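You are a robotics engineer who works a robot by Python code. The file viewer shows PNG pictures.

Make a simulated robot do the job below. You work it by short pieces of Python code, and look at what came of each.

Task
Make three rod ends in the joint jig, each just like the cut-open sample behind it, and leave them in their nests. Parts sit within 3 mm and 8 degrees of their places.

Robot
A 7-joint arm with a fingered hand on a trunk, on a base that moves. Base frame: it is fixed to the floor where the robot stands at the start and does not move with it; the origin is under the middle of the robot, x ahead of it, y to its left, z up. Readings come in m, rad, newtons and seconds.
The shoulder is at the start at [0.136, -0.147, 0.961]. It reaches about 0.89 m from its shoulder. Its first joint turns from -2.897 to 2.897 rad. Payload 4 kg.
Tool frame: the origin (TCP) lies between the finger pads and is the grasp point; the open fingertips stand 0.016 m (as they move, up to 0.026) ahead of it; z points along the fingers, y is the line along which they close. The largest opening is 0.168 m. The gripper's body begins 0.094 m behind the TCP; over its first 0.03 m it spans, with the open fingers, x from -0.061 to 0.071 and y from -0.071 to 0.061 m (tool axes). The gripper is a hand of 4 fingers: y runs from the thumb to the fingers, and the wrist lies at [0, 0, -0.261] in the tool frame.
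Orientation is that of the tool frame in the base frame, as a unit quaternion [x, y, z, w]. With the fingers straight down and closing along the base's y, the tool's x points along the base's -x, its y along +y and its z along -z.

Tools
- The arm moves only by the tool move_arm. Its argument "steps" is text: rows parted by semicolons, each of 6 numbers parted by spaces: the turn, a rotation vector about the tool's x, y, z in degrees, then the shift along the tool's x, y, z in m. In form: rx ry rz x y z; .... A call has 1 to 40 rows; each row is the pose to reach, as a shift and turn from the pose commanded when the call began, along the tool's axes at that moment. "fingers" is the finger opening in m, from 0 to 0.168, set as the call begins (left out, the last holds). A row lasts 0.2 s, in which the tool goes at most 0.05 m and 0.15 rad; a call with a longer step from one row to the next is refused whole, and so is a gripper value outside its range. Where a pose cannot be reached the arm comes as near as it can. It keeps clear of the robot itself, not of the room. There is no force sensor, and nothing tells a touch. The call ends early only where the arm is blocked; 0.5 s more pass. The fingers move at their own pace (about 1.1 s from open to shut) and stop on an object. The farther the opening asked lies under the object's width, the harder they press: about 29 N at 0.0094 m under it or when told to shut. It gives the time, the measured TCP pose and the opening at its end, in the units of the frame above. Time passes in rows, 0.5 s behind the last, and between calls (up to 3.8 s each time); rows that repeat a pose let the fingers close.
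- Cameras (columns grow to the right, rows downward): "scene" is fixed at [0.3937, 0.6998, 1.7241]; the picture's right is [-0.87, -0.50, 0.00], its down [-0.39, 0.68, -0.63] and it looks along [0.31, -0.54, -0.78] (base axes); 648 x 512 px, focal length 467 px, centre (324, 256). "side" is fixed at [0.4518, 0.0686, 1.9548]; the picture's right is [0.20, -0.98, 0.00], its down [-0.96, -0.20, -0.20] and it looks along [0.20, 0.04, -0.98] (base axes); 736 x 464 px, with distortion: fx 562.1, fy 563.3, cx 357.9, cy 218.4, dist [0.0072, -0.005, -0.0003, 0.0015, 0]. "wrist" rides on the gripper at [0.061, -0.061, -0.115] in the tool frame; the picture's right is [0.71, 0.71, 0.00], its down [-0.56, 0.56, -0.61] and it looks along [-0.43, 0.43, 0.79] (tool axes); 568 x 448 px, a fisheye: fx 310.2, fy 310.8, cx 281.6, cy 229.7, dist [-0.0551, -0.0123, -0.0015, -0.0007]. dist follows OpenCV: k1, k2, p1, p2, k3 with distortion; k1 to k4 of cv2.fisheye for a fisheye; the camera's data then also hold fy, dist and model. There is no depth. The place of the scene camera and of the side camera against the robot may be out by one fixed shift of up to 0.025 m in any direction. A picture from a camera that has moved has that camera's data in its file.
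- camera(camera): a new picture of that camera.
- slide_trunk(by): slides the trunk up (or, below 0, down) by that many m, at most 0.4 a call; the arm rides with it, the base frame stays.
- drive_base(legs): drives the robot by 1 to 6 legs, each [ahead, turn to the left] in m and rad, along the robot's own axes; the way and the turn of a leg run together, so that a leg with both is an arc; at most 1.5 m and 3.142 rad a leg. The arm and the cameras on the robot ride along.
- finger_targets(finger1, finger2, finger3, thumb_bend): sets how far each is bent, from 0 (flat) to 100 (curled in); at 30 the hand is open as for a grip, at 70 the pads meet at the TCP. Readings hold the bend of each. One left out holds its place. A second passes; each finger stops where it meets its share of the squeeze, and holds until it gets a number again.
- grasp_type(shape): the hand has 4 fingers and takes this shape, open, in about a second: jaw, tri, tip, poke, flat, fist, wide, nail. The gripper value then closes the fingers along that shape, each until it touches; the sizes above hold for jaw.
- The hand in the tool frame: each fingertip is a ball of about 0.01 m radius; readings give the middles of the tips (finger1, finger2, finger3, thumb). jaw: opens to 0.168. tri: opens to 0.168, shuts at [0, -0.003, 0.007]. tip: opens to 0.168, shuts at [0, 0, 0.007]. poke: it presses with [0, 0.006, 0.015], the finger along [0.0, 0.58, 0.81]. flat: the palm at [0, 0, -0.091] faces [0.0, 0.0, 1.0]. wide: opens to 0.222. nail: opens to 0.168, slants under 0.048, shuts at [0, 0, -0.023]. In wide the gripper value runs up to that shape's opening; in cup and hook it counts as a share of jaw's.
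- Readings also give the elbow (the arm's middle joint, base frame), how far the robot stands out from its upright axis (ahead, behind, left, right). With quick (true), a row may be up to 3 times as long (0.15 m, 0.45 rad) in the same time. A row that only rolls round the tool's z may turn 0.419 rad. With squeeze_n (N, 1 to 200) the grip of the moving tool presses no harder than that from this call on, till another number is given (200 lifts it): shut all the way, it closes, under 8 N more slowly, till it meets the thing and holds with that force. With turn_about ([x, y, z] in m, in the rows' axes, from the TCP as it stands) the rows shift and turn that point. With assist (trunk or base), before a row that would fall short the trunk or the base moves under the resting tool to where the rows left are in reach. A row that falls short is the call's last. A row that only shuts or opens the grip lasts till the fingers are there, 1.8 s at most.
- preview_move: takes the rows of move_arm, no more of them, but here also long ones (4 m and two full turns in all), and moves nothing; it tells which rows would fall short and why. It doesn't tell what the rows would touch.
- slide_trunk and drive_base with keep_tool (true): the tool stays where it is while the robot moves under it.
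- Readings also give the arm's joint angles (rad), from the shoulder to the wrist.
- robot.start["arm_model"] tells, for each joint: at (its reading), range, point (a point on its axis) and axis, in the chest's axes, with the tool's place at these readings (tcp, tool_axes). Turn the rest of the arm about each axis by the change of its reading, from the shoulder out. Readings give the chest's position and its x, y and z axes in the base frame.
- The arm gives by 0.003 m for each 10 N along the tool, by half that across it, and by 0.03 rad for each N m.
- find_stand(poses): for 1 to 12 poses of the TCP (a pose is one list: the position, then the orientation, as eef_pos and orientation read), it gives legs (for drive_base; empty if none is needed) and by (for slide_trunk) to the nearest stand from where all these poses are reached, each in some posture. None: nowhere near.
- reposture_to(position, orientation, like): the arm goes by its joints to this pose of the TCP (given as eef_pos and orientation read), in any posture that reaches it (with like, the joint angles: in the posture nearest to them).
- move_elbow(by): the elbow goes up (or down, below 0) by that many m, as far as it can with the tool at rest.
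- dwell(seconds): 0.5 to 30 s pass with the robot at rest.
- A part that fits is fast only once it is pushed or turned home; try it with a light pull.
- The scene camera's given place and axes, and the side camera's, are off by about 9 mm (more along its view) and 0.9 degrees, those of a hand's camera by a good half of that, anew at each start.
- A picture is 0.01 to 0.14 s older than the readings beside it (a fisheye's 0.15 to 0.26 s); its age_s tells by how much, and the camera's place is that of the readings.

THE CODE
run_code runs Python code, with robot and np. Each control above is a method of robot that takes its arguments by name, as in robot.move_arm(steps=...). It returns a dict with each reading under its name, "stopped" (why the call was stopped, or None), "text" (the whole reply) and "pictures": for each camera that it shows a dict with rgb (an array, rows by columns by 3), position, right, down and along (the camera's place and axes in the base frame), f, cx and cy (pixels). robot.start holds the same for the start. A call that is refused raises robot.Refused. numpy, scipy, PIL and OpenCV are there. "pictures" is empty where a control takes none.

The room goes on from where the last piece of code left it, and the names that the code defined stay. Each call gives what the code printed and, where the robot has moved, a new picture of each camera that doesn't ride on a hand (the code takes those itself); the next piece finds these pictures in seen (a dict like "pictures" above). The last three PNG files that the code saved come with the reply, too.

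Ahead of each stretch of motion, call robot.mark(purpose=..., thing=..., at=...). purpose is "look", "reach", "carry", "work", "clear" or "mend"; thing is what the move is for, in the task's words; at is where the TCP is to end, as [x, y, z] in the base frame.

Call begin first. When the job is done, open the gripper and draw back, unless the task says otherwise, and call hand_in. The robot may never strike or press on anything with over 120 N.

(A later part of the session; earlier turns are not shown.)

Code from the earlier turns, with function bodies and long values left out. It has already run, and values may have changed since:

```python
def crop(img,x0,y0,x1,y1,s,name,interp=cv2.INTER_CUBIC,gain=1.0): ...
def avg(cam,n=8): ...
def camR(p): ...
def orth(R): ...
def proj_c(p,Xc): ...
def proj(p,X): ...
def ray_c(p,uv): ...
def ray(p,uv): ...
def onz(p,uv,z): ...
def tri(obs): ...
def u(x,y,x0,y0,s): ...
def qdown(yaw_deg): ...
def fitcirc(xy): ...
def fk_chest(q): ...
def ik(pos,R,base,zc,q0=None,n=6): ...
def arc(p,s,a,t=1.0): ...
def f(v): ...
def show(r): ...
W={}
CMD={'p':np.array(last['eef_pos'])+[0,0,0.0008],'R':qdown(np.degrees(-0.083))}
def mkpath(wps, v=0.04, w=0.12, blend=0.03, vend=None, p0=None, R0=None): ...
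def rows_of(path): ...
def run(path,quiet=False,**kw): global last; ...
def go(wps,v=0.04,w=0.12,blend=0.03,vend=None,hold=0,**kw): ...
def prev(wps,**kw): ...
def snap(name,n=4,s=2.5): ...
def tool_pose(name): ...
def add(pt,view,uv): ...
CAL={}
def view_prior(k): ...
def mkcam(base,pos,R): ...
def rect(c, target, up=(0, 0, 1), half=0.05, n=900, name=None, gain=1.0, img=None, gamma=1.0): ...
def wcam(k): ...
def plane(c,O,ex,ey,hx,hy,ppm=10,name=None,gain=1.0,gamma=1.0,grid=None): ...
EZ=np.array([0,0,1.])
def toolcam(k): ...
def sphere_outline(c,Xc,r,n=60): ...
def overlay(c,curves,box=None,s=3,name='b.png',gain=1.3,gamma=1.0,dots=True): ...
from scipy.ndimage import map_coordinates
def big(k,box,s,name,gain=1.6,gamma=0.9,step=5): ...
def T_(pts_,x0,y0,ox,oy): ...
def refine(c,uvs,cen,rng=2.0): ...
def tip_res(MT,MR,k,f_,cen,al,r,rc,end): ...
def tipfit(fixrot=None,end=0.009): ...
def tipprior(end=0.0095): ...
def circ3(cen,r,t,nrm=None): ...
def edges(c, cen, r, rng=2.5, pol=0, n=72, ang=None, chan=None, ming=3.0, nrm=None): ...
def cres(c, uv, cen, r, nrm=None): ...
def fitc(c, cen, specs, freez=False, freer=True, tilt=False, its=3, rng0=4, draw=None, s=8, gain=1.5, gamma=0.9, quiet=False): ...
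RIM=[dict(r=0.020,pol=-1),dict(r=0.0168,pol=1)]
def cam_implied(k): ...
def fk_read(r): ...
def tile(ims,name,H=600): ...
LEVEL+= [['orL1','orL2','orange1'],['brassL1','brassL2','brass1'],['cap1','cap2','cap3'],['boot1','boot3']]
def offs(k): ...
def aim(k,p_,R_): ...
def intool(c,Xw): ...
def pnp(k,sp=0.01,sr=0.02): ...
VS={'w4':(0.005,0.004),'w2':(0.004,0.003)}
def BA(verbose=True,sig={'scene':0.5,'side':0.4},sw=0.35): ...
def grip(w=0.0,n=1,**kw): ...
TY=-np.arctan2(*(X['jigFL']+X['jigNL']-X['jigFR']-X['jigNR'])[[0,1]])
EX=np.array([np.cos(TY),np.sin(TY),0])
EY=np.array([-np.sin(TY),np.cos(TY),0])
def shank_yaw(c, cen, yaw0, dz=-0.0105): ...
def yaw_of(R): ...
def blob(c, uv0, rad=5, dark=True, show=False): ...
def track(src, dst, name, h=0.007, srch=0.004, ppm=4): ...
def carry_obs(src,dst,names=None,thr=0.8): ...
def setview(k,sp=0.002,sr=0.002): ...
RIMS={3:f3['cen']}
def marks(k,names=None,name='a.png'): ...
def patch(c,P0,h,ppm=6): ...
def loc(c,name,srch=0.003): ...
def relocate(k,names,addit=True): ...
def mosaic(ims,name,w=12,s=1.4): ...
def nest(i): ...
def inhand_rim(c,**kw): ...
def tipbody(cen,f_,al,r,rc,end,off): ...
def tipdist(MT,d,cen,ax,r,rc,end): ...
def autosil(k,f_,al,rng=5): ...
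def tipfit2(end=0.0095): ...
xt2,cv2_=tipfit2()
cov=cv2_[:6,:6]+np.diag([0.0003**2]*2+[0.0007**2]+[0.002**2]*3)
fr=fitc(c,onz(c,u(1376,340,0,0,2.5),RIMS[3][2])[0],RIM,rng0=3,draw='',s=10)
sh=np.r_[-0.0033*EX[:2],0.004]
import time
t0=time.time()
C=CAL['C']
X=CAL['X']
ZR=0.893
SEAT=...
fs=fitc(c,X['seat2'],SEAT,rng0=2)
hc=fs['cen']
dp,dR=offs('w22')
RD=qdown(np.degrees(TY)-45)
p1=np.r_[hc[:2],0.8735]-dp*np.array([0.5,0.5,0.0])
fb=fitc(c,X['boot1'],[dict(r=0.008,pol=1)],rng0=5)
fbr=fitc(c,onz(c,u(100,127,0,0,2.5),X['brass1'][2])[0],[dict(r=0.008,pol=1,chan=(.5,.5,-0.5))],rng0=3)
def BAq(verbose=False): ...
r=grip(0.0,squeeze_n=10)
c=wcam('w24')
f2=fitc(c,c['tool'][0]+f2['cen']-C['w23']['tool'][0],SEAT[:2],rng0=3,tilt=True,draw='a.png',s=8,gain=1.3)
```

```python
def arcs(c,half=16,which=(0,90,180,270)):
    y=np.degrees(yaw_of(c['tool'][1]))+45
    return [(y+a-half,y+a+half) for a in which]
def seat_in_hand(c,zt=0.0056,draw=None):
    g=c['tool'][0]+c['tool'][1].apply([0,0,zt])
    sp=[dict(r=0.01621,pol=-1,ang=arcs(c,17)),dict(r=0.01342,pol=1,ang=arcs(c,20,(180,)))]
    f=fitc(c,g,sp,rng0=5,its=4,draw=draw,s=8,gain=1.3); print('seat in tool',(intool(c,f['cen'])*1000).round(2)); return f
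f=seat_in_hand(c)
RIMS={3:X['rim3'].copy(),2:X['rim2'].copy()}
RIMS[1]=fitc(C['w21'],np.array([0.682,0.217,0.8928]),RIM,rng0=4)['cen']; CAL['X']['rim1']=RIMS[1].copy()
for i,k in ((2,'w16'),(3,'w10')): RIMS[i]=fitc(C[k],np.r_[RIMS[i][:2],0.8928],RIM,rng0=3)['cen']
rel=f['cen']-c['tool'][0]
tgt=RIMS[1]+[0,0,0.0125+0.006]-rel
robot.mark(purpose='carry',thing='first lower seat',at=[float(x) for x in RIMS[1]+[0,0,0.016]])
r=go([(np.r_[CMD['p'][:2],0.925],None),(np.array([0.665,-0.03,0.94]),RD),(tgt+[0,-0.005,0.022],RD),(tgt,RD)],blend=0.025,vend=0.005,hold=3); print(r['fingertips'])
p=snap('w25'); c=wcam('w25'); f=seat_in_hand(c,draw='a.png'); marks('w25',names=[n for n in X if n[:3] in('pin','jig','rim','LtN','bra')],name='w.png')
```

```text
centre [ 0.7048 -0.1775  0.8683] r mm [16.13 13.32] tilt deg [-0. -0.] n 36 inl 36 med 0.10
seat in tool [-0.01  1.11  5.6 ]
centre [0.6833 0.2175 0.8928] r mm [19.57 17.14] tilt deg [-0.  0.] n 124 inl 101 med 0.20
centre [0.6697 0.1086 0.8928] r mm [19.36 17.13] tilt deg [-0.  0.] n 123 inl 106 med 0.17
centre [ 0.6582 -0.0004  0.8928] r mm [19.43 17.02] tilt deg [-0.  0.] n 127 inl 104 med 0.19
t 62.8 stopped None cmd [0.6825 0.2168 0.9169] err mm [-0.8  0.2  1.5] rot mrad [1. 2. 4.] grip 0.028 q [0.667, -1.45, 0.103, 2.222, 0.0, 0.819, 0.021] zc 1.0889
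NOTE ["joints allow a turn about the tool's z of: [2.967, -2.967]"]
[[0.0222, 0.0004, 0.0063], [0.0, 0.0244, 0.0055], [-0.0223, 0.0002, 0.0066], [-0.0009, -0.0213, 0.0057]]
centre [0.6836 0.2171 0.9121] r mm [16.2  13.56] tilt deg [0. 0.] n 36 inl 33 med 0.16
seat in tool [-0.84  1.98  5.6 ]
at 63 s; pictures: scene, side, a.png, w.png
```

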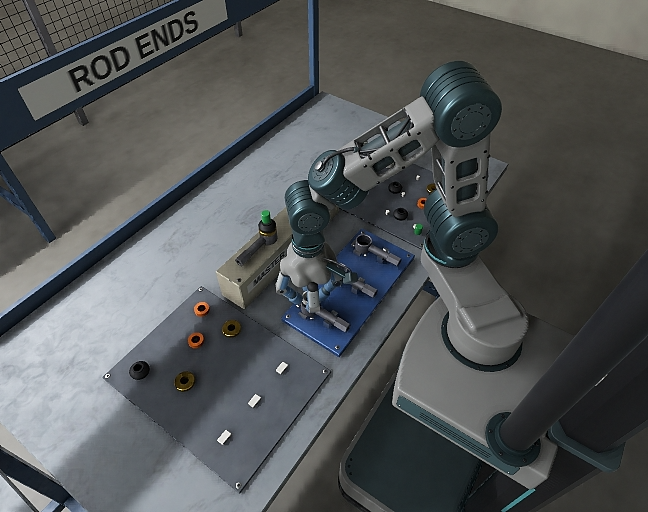

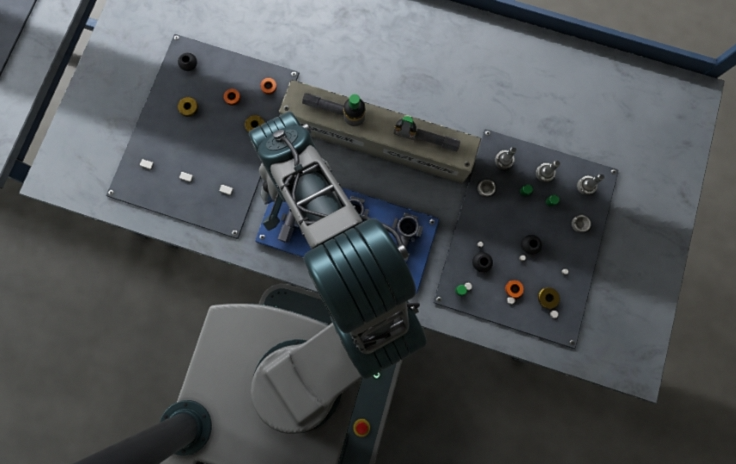

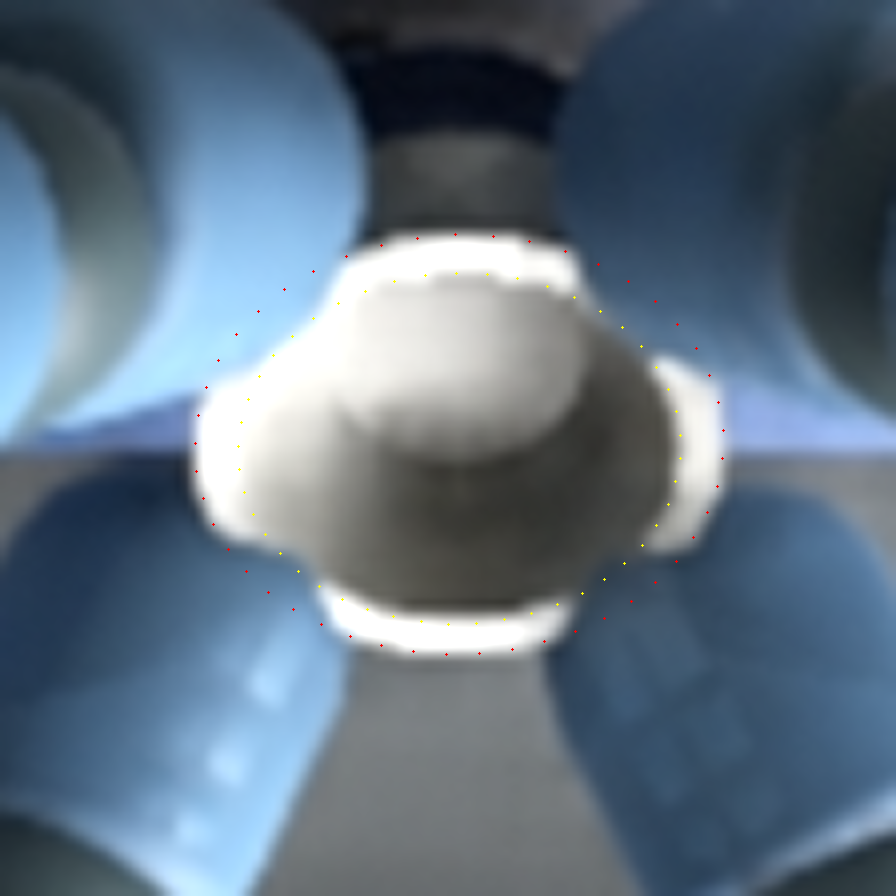

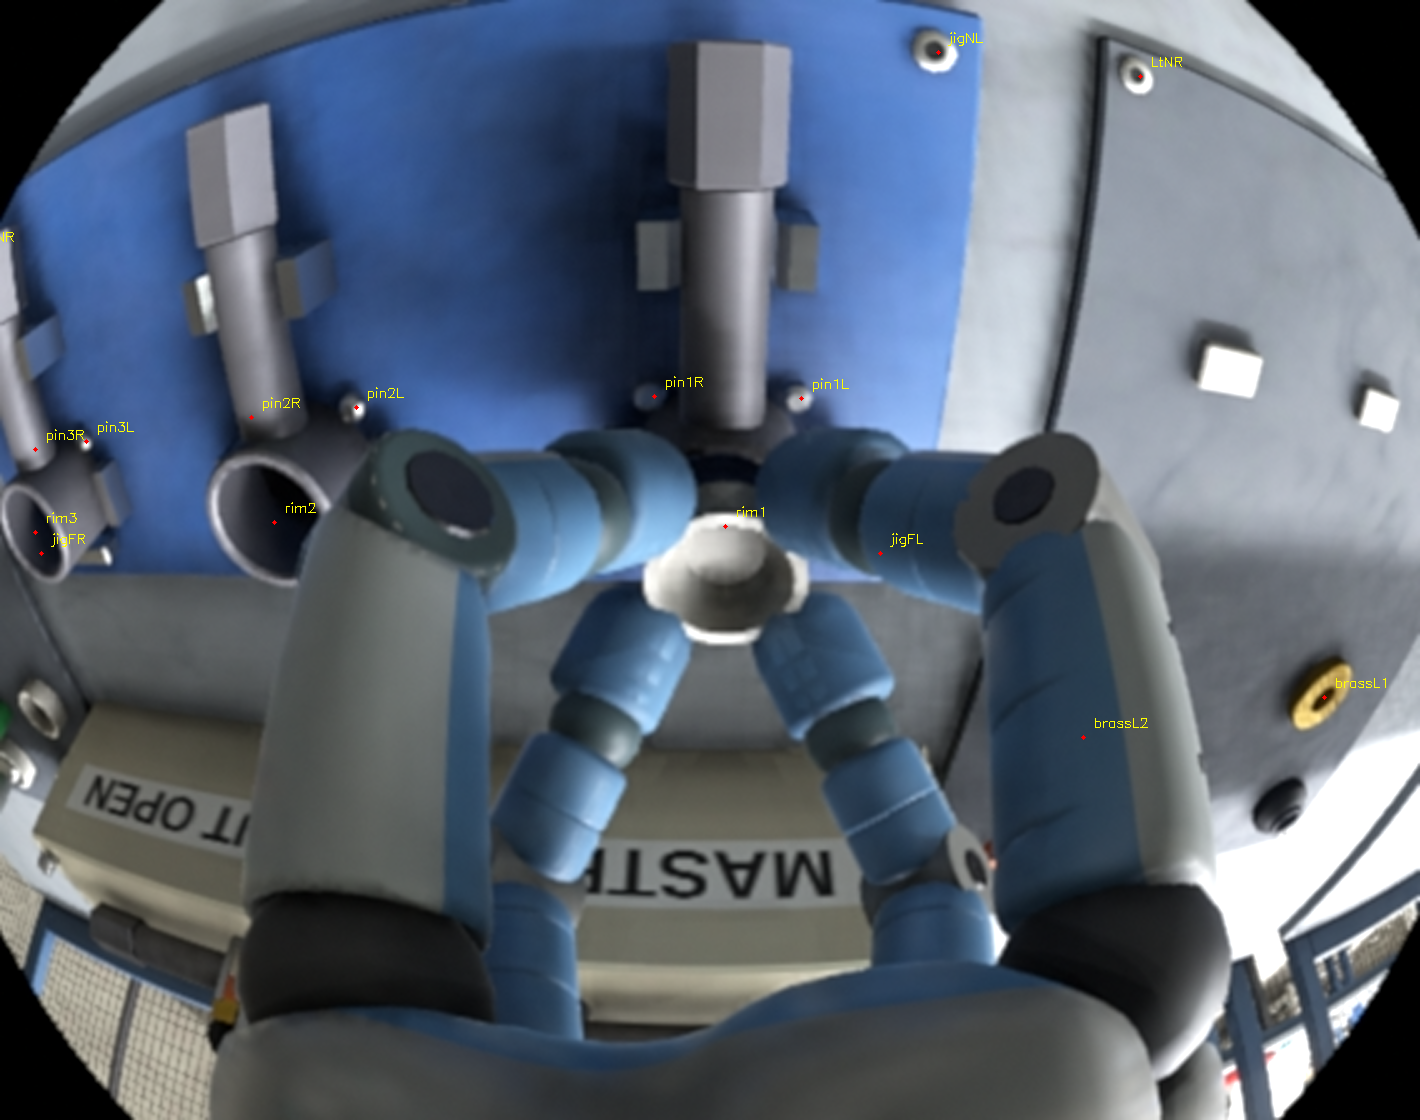

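```python
def prof_edge(c,P0,dirn,along,hw,rng,pol=0,n=7):
    # position of the strongest edge along dirn near P0, averaged over +-hw along 'along'
    ss=np.arange(-rng-0.0006,rng+0.0006,0.00004); pr=0
    for o in np.linspace(-hw,hw,n):
        uv=proj(c,P0+o*along+np.outer(ss,dirn)); pr=pr+np.stack([map_coordinates(c['rgbf'][...,k],[uv[:,1],uv[:,0]],order=3,mode='nearest') for k in range(3)],1)
    pr/=n; g=np.gradient(pr,axis=0); g=np.linalg.norm(g,axis=1) if pol==0 else pol*g.mean(1); g[np.abs(ss)>rng]=-1
    return ss[g.argmax()],g.max()/0.04
def hfeat(c,cen,yaw):
    ex=np.array([np.cos(yaw),np.sin(yaw),0]); ey=np.cross(EZ,ex); top=cen-[0,0,0.001]; ax=cen-[0,0,0.0105]; o={}
    o['hexin']=prof_edge(c,top-0.0700*ex,ex,ey,0.003,0.004,pol=-1)[0]
    o['hexout']=prof_edge(c,top-0.1000*ex,ex,ey,0.003,0.004)[0]
    for nm,d,w,z,hw in (('hx',0.085,0.011,ax,0.008),('tp',0.085,0.0055,top,0.008),('sh',0.037,0.0085,ax,0.005)):
        a=prof_edge(c,z-d*ex+w*ey,ey,ex,hw,0.0025)[0]; b=prof_edge(c,z-d*ex-w*ey,ey,ex,hw,0.0025)[0]; o[nm]=(a+b)/2; o[nm+'w']=a-b
    o['bore']=prof_edge(c,cen-0.0167*ex,ex,ey,0.002,0.003,pol=-1,n=5)[0]
    return o
def pf(o): return {k:round(float(v)*1000,2) for k,v in o.items()}
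REFV={1:'w21',2:'w16',3:'w10'}; HREF={}
for i,k in REFV.items(): HREF[i]=hfeat(C[k],RIMS[i],TY); print(i,pf(HREF[i]))
for k,xy in {'jigNL':(934,50),'LtNR':(1136,75),'pin1R':(648,397),'pin1L':(798,398),'pin2L':(351,408),'brassL1':(1323,696)}.items(): add(k,'w25',u(*xy,0,0,2.5))
c=setview('w25')
print(pf(hfeat(c,RIMS[1],TY)))
f=seat_in_hand(c,0.0048); d=f['cen']-RIMS[1]; print('seat-rim',d@EX,d@EY,d[2]-0.0125)
t=np.linspace(0,2*np.pi,90)
overlay(c,[proj(c,circ3(RIMS[1],0.0167,t)),proj(c,circ3(f['cen']-[0,0,0.011],0.016,t)),proj(c,circ3(RIMS[1],0.0194,t))],box=(240,140,340,270),s=8,gain=2.2,gamma=0.8,name='a.png');
```

```text
1 {'hexin': -2.08, 'hexout': -0.36, 'hx': -0.1, 'hxw': 0.56, 'tp': -0.18, 'tpw': 0.32, 'sh': -0.42, 'shw': 0.88, 'bore': -0.24}
2 {'hexin': -1.6, 'hexout': 0.28, 'hx': 0.26, 'hxw': 0.4, 'tp': 0.26, 'tpw': 0.24, 'sh': -0.16, 'shw': 0.92, 'bore': -0.52}
3 {'hexin': -1.4, 'hexout': 0.24, 'hx': -0.32, 'hxw': 0.44, 'tp': -0.32, 'tpw': 0.2, 'sh': -0.46, 'shw': 0.8, 'bore': -0.32}
w25 pnp mm/mrad [ 0.4  1.  -0.4  2.2 -0.7 -0.3] sd [0.2 0.2 0.3 1.5 1.8 1. ] res [-0.3  0.3  0.3 -0.4  0.1  0.1  0.5 -0.3 -0.5  0.   0.   0.4]
{'hexin': -1.96, 'hexout': -0.44, 'hx': 0.18, 'hxw': 0.64, 'tp': 0.16, 'tpw': 0.36, 'sh': -0.04, 'shw': 0.76, 'bore': -0.96}
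centre [0.6834 0.2182 0.9125] r mm [16.1  13.47] tilt deg [0. 0.] n 36 inl 33 med 0.15
seat in tool [-0.42  1.52  4.8 ]
seat-rim -3.149608903515471e-05 0.0006833527854587117 0.007248671528442174
at 63 s; pictures: a.png
```

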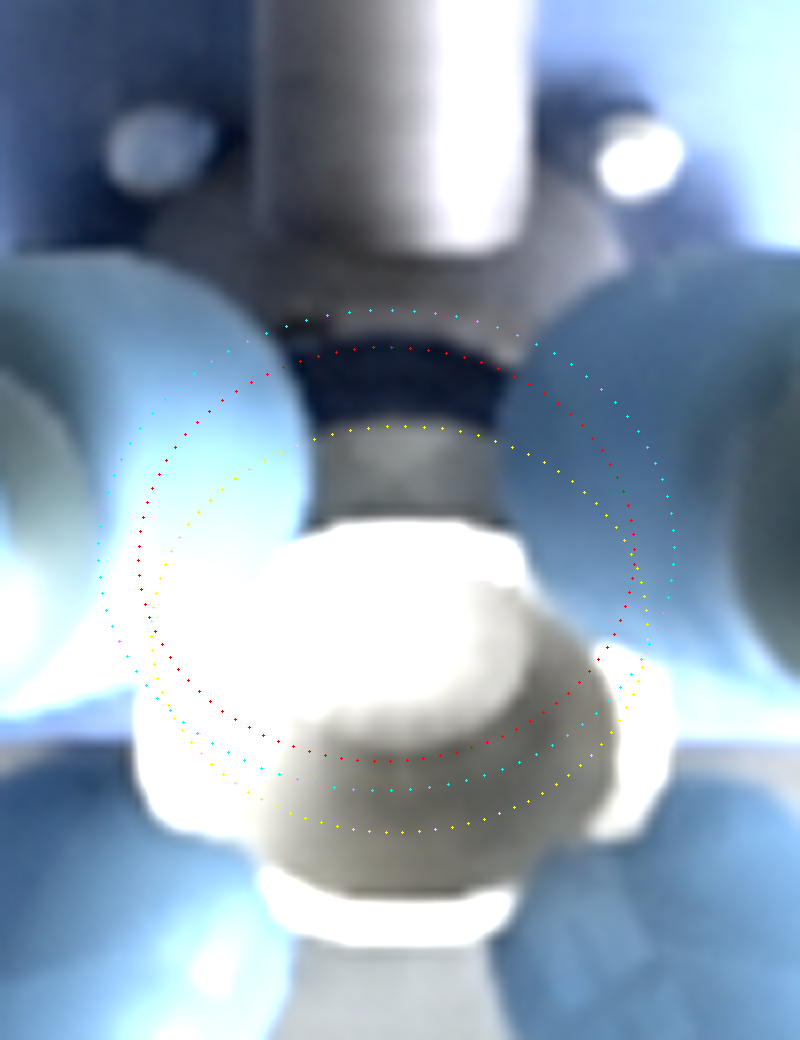

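```python
def housing(c,i,quiet=False):
    o=hfeat(c,RIMS[i],TY); R_=HREF[i]
    dx=np.mean([o['hexin']+0.0015,o['hexout']-0.00026]); ly=np.mean([o['hx']-R_['hx'],o['tp']-R_['tp']]); ls=o['sh']-R_['sh']
    dy=(ls+ly)/2+0.3*(ls-ly)
    if not quiet: print('housing',pf(o),'dx,dy',round(dx*1000,2),round(dy*1000,2))
    return RIMS[i]+dx*EX+dy*EY
hz=housing(c,1); d=f['cen']-hz; print(d@EX,d@EY)
p1=CMD['p']-np.r_[d[:2],0]
r=go([(p1+[0,0,-0.004],None),(p1+[0,0,-0.0112],None)],v=0.004,blend=0.002,vend=0.0015,hold=2); print(r['fingertips'])
p=snap('w26'); carry_obs('w25','w26'); c=setview('w26')
hz=housing(c,1); f=seat_in_hand(c,0.0048); d=f['cen']-hz; print('seat-rim',d@EX,d@EY,d[2]-0.0125,'tool-cmd',c['tool'][0]-CMD['p'])
overlay(c,[proj(c,circ3(hz,0.0167,t)),proj(c,circ3(f['cen']-[0,0,0.011],0.016,t))],box=(240,160,340,270),s=9,gain=2.0,gamma=0.8,name='a.png');
```

```text
housing {'hexin': -1.96, 'hexout': -0.44, 'hx': 0.18, 'hxw': 0.64, 'tp': 0.16, 'tpw': 0.36, 'sh': -0.04, 'shw': 0.76, 'bore': -0.96} dx,dy -0.58 0.37
0.0005485039109648527 0.0003173527854586989
t 64.3 stopped None cmd [0.6819 0.2165 0.9057] err mm [-0.6  0.8  1.8] rot mrad [3. 1. 4.] grip 0.0293 q [0.667, -1.45, 0.126, 2.238, -0.002, 0.777, 0.021] zc 1.089
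NOTE ["joints allow a turn about the tool's z of: [2.967, -2.967]"]
[[0.0222, 0.0004, 0.0063], [0.0, 0.0244, 0.0055], [-0.0223, 0.0002, 0.0066], [-0.0009, -0.0213, 0.0057]]
[('jigNL', 0.99), ('LtNR', 0.99), ('pin2L', 0.97), ('pin1R', 0.33), ('pin1L', 0.92)]
w26 pnp mm/mrad [ 0.3  0.2 -0.3  1.5  0.5  0.6] sd [0.2 0.2 0.3 1.8 2.  1.2] res [-0.1  0.2  0.4 -0.4  0.4 -0.1 -0.4  0.2]
housing {'hexin': -2.0, 'hexout': -0.32, 'hx': 0.04, 'hxw': 0.6, 'tp': 0.0, 'tpw': 0.28, 'sh': -0.18, 'shw': 1.04, 'bore': -2.56} dx,dy -0.54 0.22
centre [0.6826 0.2176 0.9021] r mm [16.11 13.37] tilt deg [0. 0.] n 36 inl 33 med 0.14
seat in tool [-0.43  1.59  4.8 ]
seat-rim -0.00020489683271071935 -0.00018724102833144574 -0.0031610330889072953 tool-cmd [-0.0008  0.0004  0.0012]
at 64 s; pictures: scene, side, w.png, a.png
```

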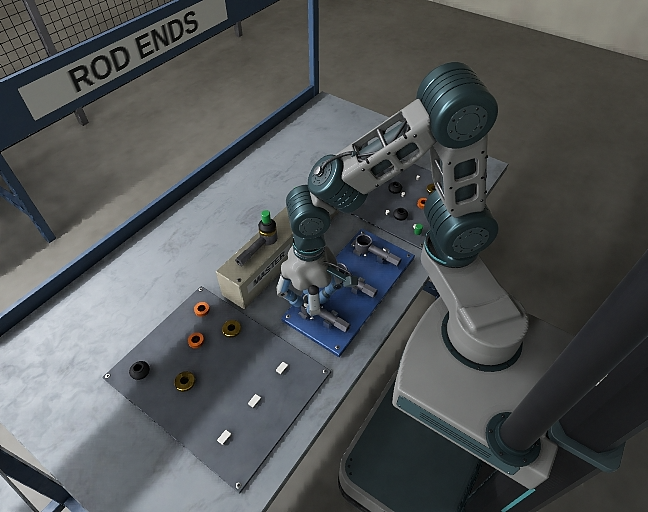

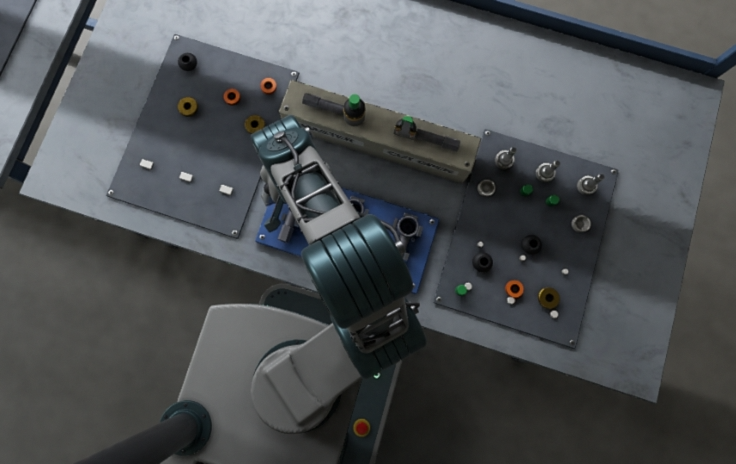

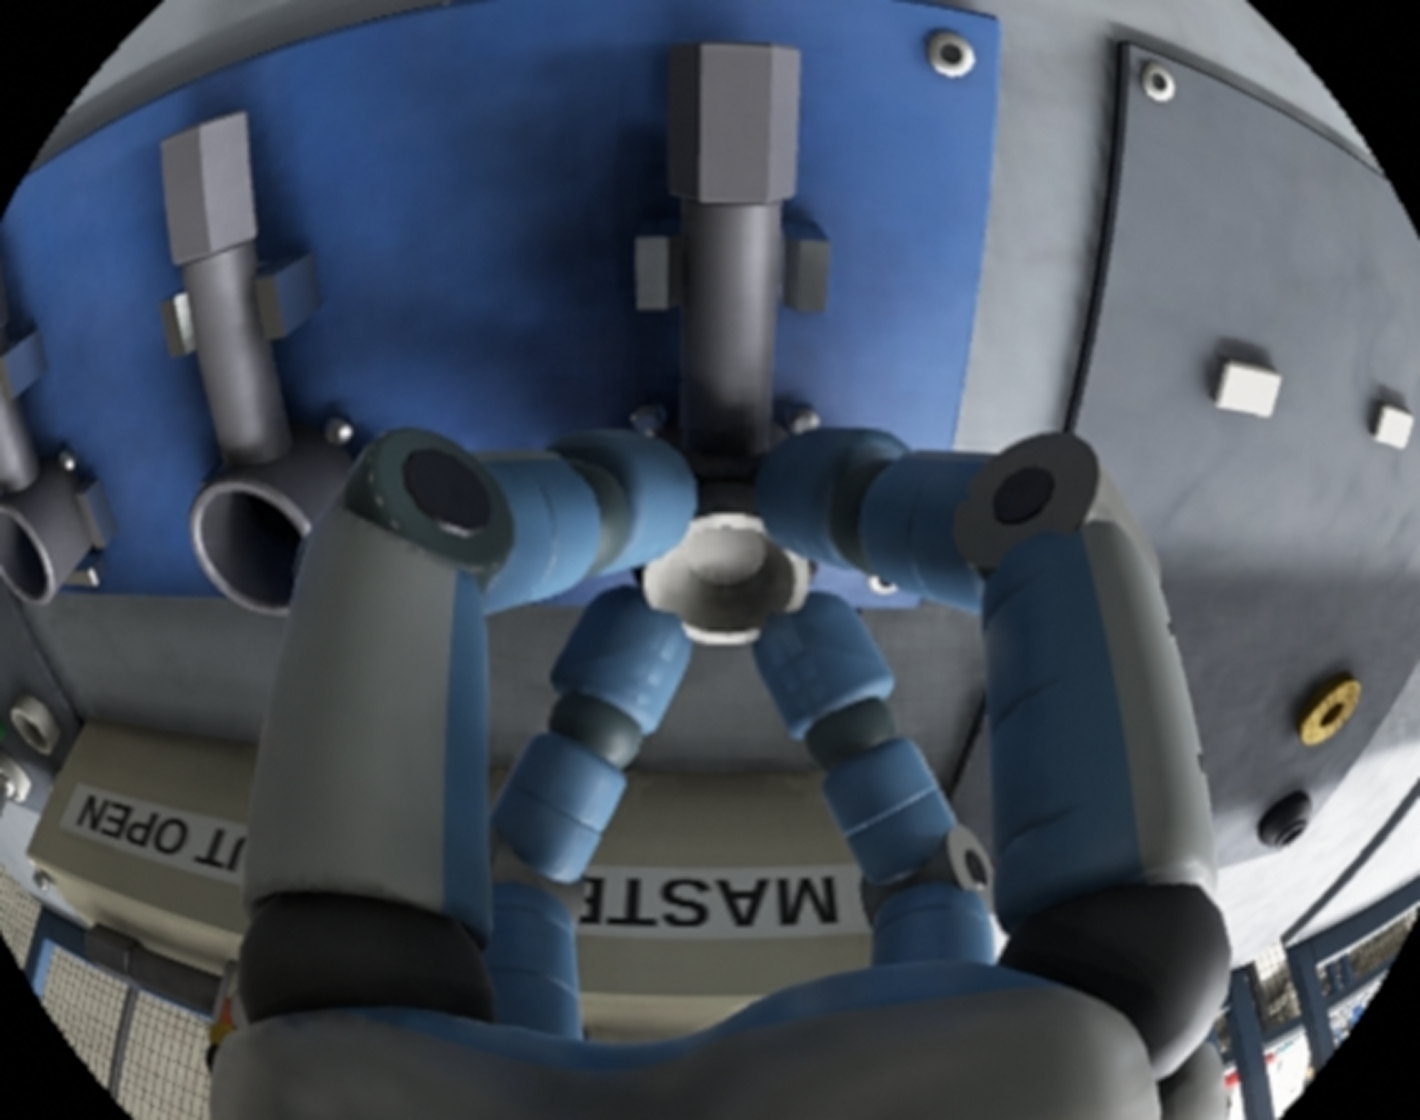

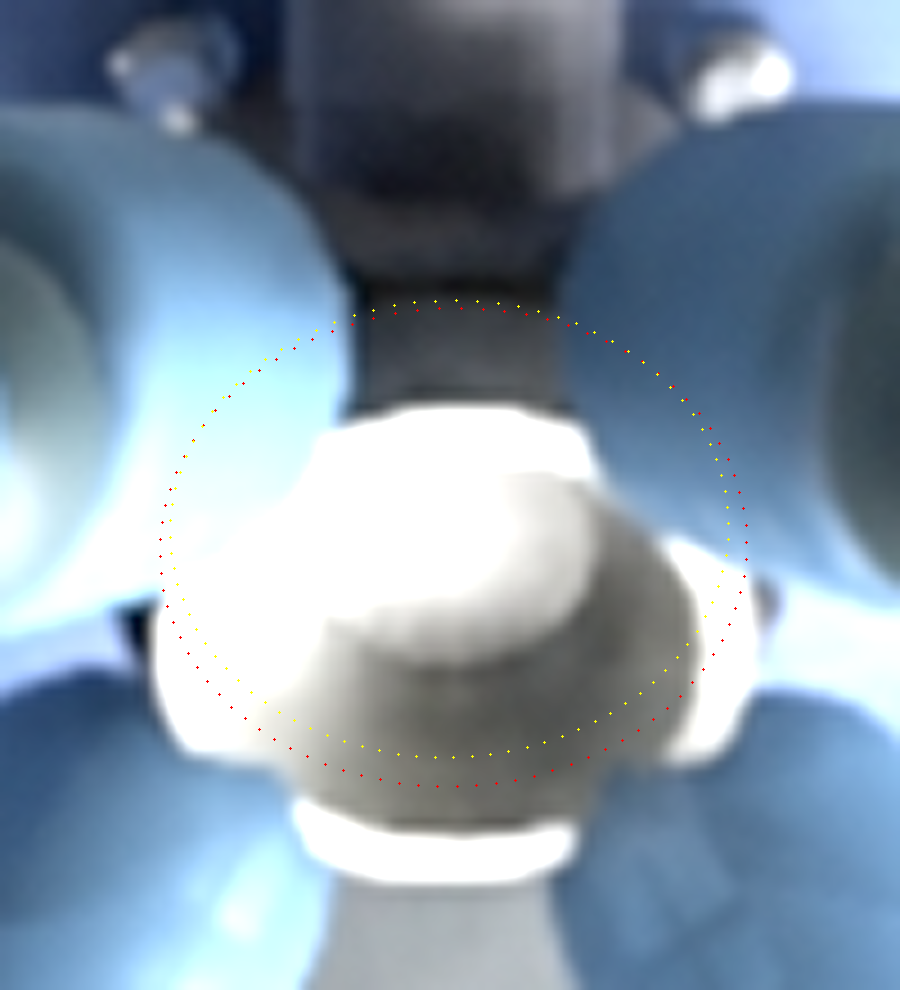

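```python
robot.mark(purpose='clear',thing='first lower seat',at=[float(CMD['p'][0]),float(CMD['p'][1]),0.94])
r=grip(0.05)
p=snap('w27'); carry_obs('w26','w27'); c=setview('w27')
fr=fitc(c,RIMS[1],RIM,rng0=3,tilt=True); print(fr['cen']-RIMS[1])
def bore_view(c,cen,zs,name='a.png',gain=3.0,gamma=0.7,r=0.016):
    q=proj(c,cen)[0].astype(int); return overlay(c,[proj(c,circ3(np.r_[cen[:2],z],r,np.linspace(0,2*np.pi,40))) for z in zs],box=(q[0]-55,q[1]-60,q[0]+55,q[1]+45),s=8,gain=gain,gamma=gamma,name=name)
bore_view(c,fr['cen'],[ZR-0.014]);
```

```text
t 65.6 stopped None cmd [0.6819 0.2165 0.9057] err mm [-0.5  0.5 -1.5] rot mrad [1. 2. 4.] grip 0.0521 q [0.667, -1.45, 0.129, 2.241, 0.0, 0.771, 0.021] zc 1.0889
NOTE ["joints allow a turn about the tool's z of: [2.967, -2.967]"]
tips [[0.0353, 0.0003, 0.0061], [-0.0003, 0.0343, 0.0058], [-0.0343, 0.0004, 0.0076], [0.0001, -0.0354, 0.0054]] [58.0, 58.0, 58.0, 58.0]
[('jigNL', 1.0), ('LtNR', 1.0), ('pin2L', 0), ('pin1L', 0.58)]
w27 pnp mm/mrad [-0.2 -0.4  1.3  0.3  0.2  0.6] sd [0.2 0.5 1.  2.  2.  1.9] res [-0.1  0.2  0.2 -0.3]
centre [0.6837 0.2175 0.8928] r mm [19.5  17.25] tilt deg [-0.2  0.1] n 114 inl 100 med 0.17
[ 0.0003 -0.     -0.    ]
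at 66 s; pictures: scene, side, w.png, a.png
```

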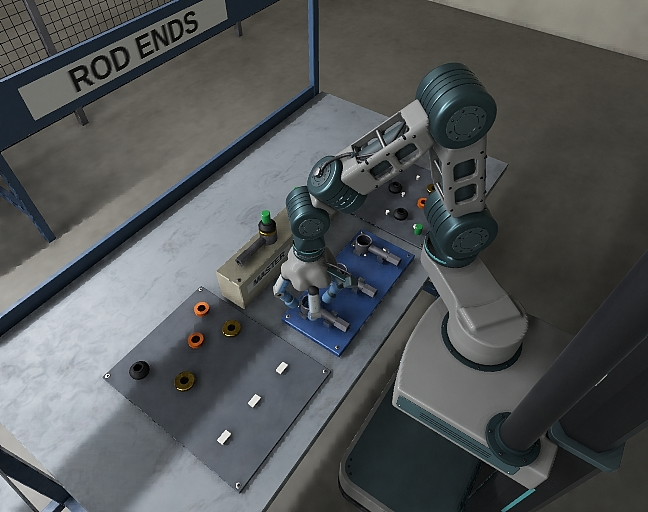

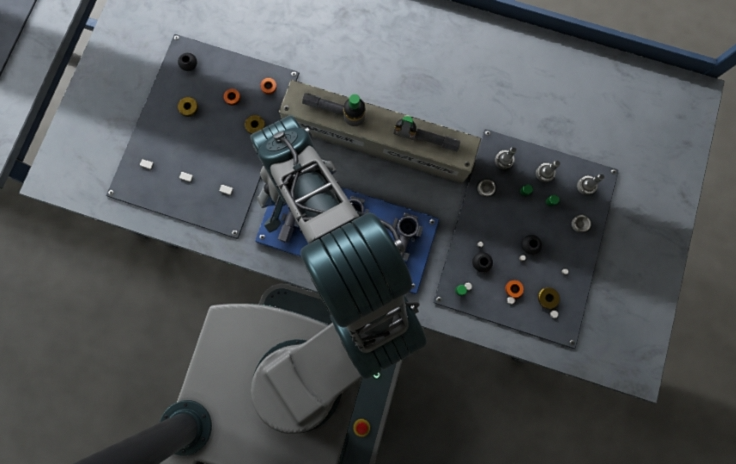

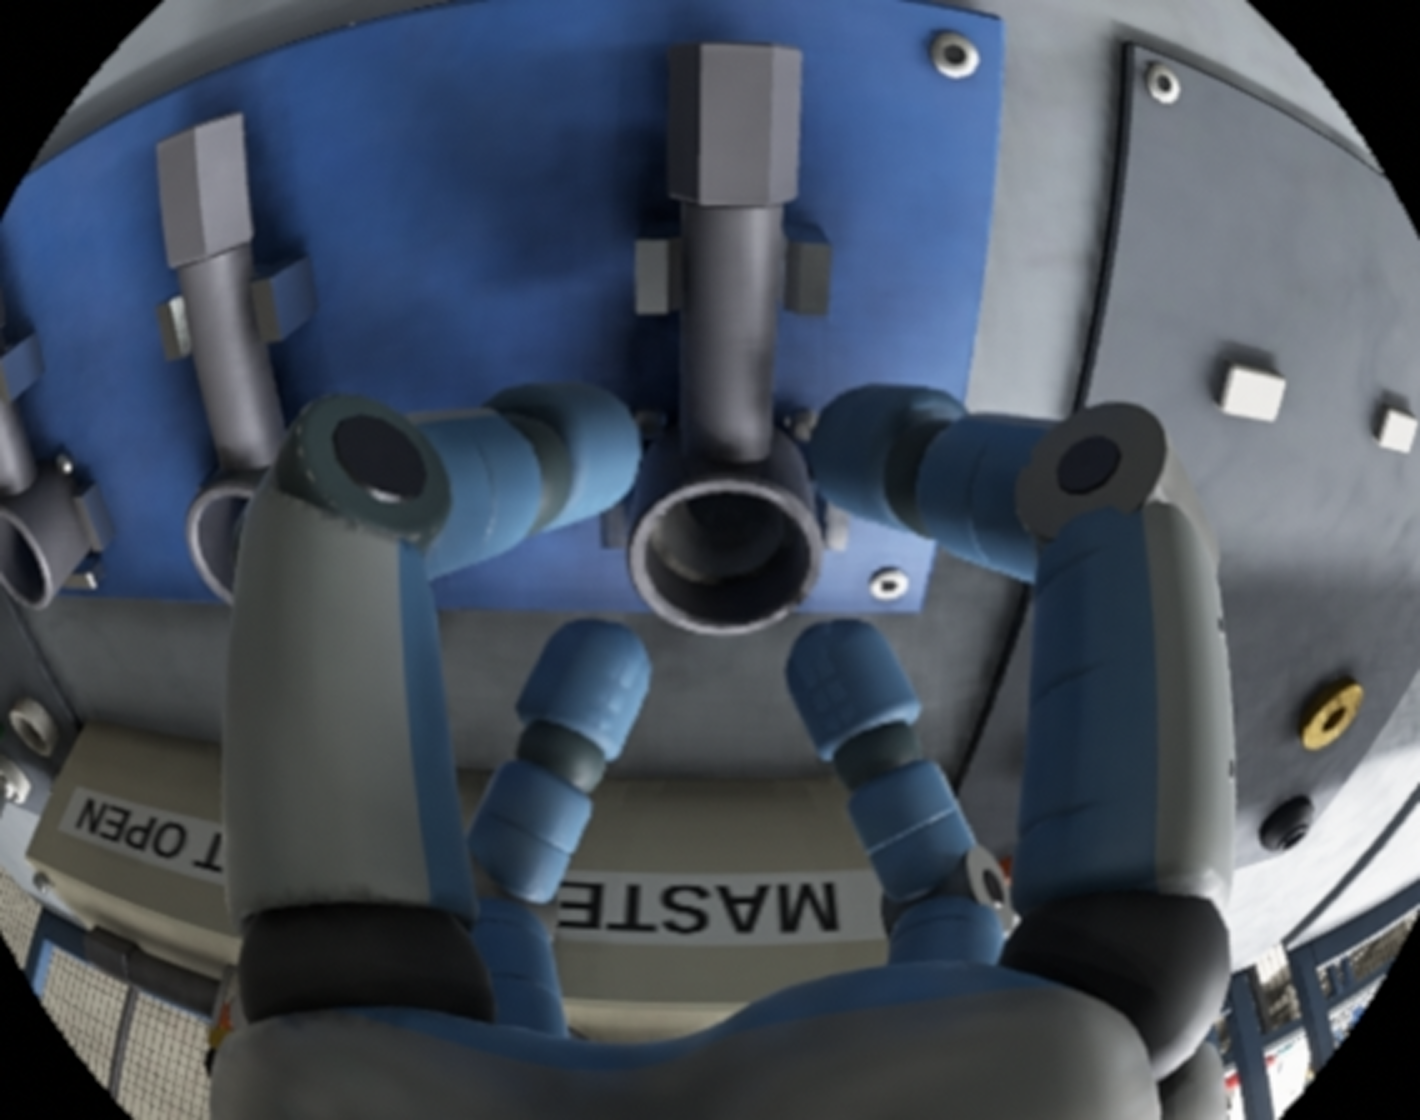

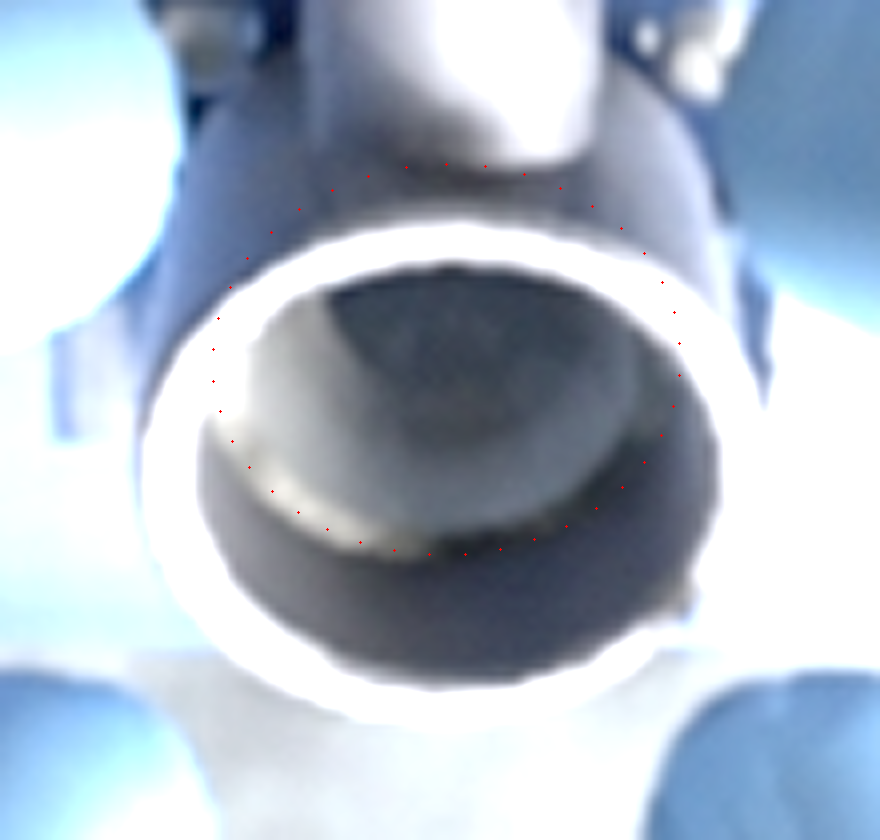

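```python
for k,xy in (('w22',(374,455)),('w27',(377,457)),('w25',(449,492)),('w2',(261,418))):
    ct=toolcam(k); dd=ray(ct,u(*xy,0,0,2.5))[0]; s_=(0.011-ct['position'][0])/dd[0]; Q=ct['position']+s_*dd
    e=ray(ct,u(xy[0]-75,xy[1],0,0,2.5))[0]; print(k,W[k]['r']['grip_width'],Q,np.arccos(e@dd)*s_)
ct=toolcam('w22')
for xy in ((365,965),(1120,960)):
    dd=ray(ct,u(*xy,0,0,2.5))[0]; s_=(0.0-ct['position'][0])/dd[0] if xy[0]<700 else (0-ct['position'][1])/dd[1]; print('base',ct['position']+s_*dd)
print('block corners',onz(C['w1'],[u(471,531,0,0,2.5),u(546,452,0,0,2.5)],0.940),onz(C['side'],[u(1155,556,240,60,5),u(1205,391,240,60,5),u(198,257,240,60,5),u(262,100,240,60,5)],0.940))
print(onz(C['w23'],[u(1197,700,0,0,2.5)],0.853),onz(C['w22'],[u(1005,617,0,0,2.5)],0.853))
big('w1',(170,135,260,230),10,'a.png');
```

```text
w22 0.0551 [ 0.011  -0.0665 -0.0451] 0.008650294462317552
w27 0.0521 [ 0.011  -0.0661 -0.0451] 0.008648011990912939
w25 0.028 [ 0.011  -0.0568 -0.042 ] 0.008819212395804021
w2 0.1505 [ 0.011  -0.079  -0.0521] 0.00851047626461471
base [ 0.     -0.0456 -0.0915]
base [ 0.0467  0.     -0.0928]
block corners [[ 0.8386 -0.0994  0.94  ]
 [ 0.7769 -0.0942  0.94  ]] [[ 0.7739 -0.0924  0.94  ]
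 [ 0.8408 -0.1     0.94  ]
 [ 0.8148  0.2818  0.94  ]
 [ 0.8815  0.2724  0.94  ]]
[[ 0.7791 -0.0337  0.853 ]] [[ 0.7715 -0.0905  0.853 ]]
at 66 s; pictures: a.png
```

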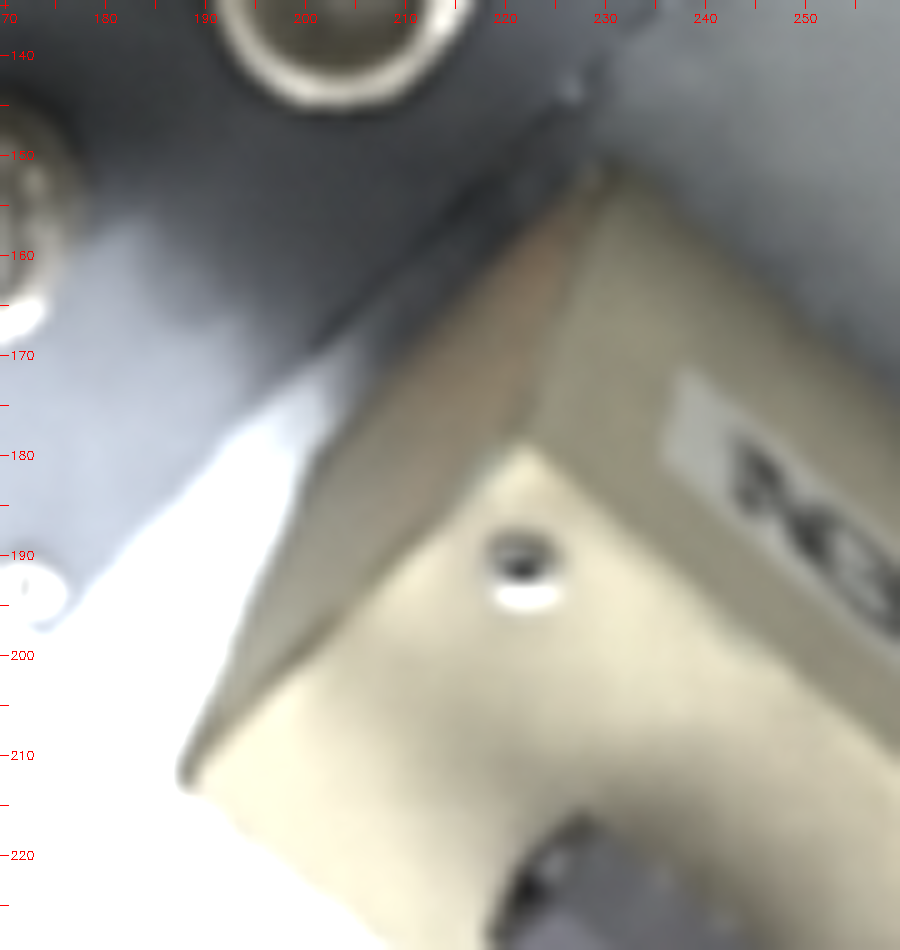

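```python
YD=np.degrees(TY)-45
R21=qdown(YD-21)
tgt=np.r_[X['seat1'][:2],0.915]
robot.mark(purpose='reach',thing='second lower seat',at=[float(tgt[0]),float(tgt[1]),0.8735])
r=go([(CMD['p']+[0,0,0.035],None),(np.array([0.675,-0.08,0.955]),qdown(YD-12)),(tgt+[-0.022,-0.022,0.04],R21),(tgt+[0,-0.002,0.02],R21),(tgt,R21)],blend=0.03,vend=0.005,hold=2,fingers=0.043)
p=snap('w28'); c=wcam('w28')
def seat_spec(c):
    y=np.degrees(yaw_of(c['tool'][1]))+45
    return [dict(r=0.0161,pol=-1,ang=[(y-70,y+70)]),dict(r=0.0134,pol=1,ang=[(y+140,y+220)])]
fs=fitc(c,X['seat1'],seat_spec(c),rng0=4,draw='a.png',gain=1.2); print(fs['cen']-X['seat1'])
TRAYR=[n for n in X if n[:3] in('peg','RtN','RtF','sea','cap','boo','stu','jig','ora','bra','rim','blo')]
marks('w28',names=TRAYR,name='w.png')
```

```text
t 69.7 stopped None cmd [ 0.771 -0.139  0.915] err mm [ 0.4 -0.2 -0.1] rot mrad [ 2. -1.  3.] grip 0.0423 q [1.084, -0.838, 0.419, 1.78, -0.002, 0.941, -0.641] zc 1.0918
NOTE ["joints allow a turn about the tool's z of: [3.84, -2.443]"]
centre [ 0.7709 -0.1399  0.868 ] r mm [16.18 13.33] tilt deg [0. 0.] n 43 inl 39 med 0.11
[-0.0001 -0.0009  0.    ]
at 70 s; pictures: scene, side, a.png, w.png
```

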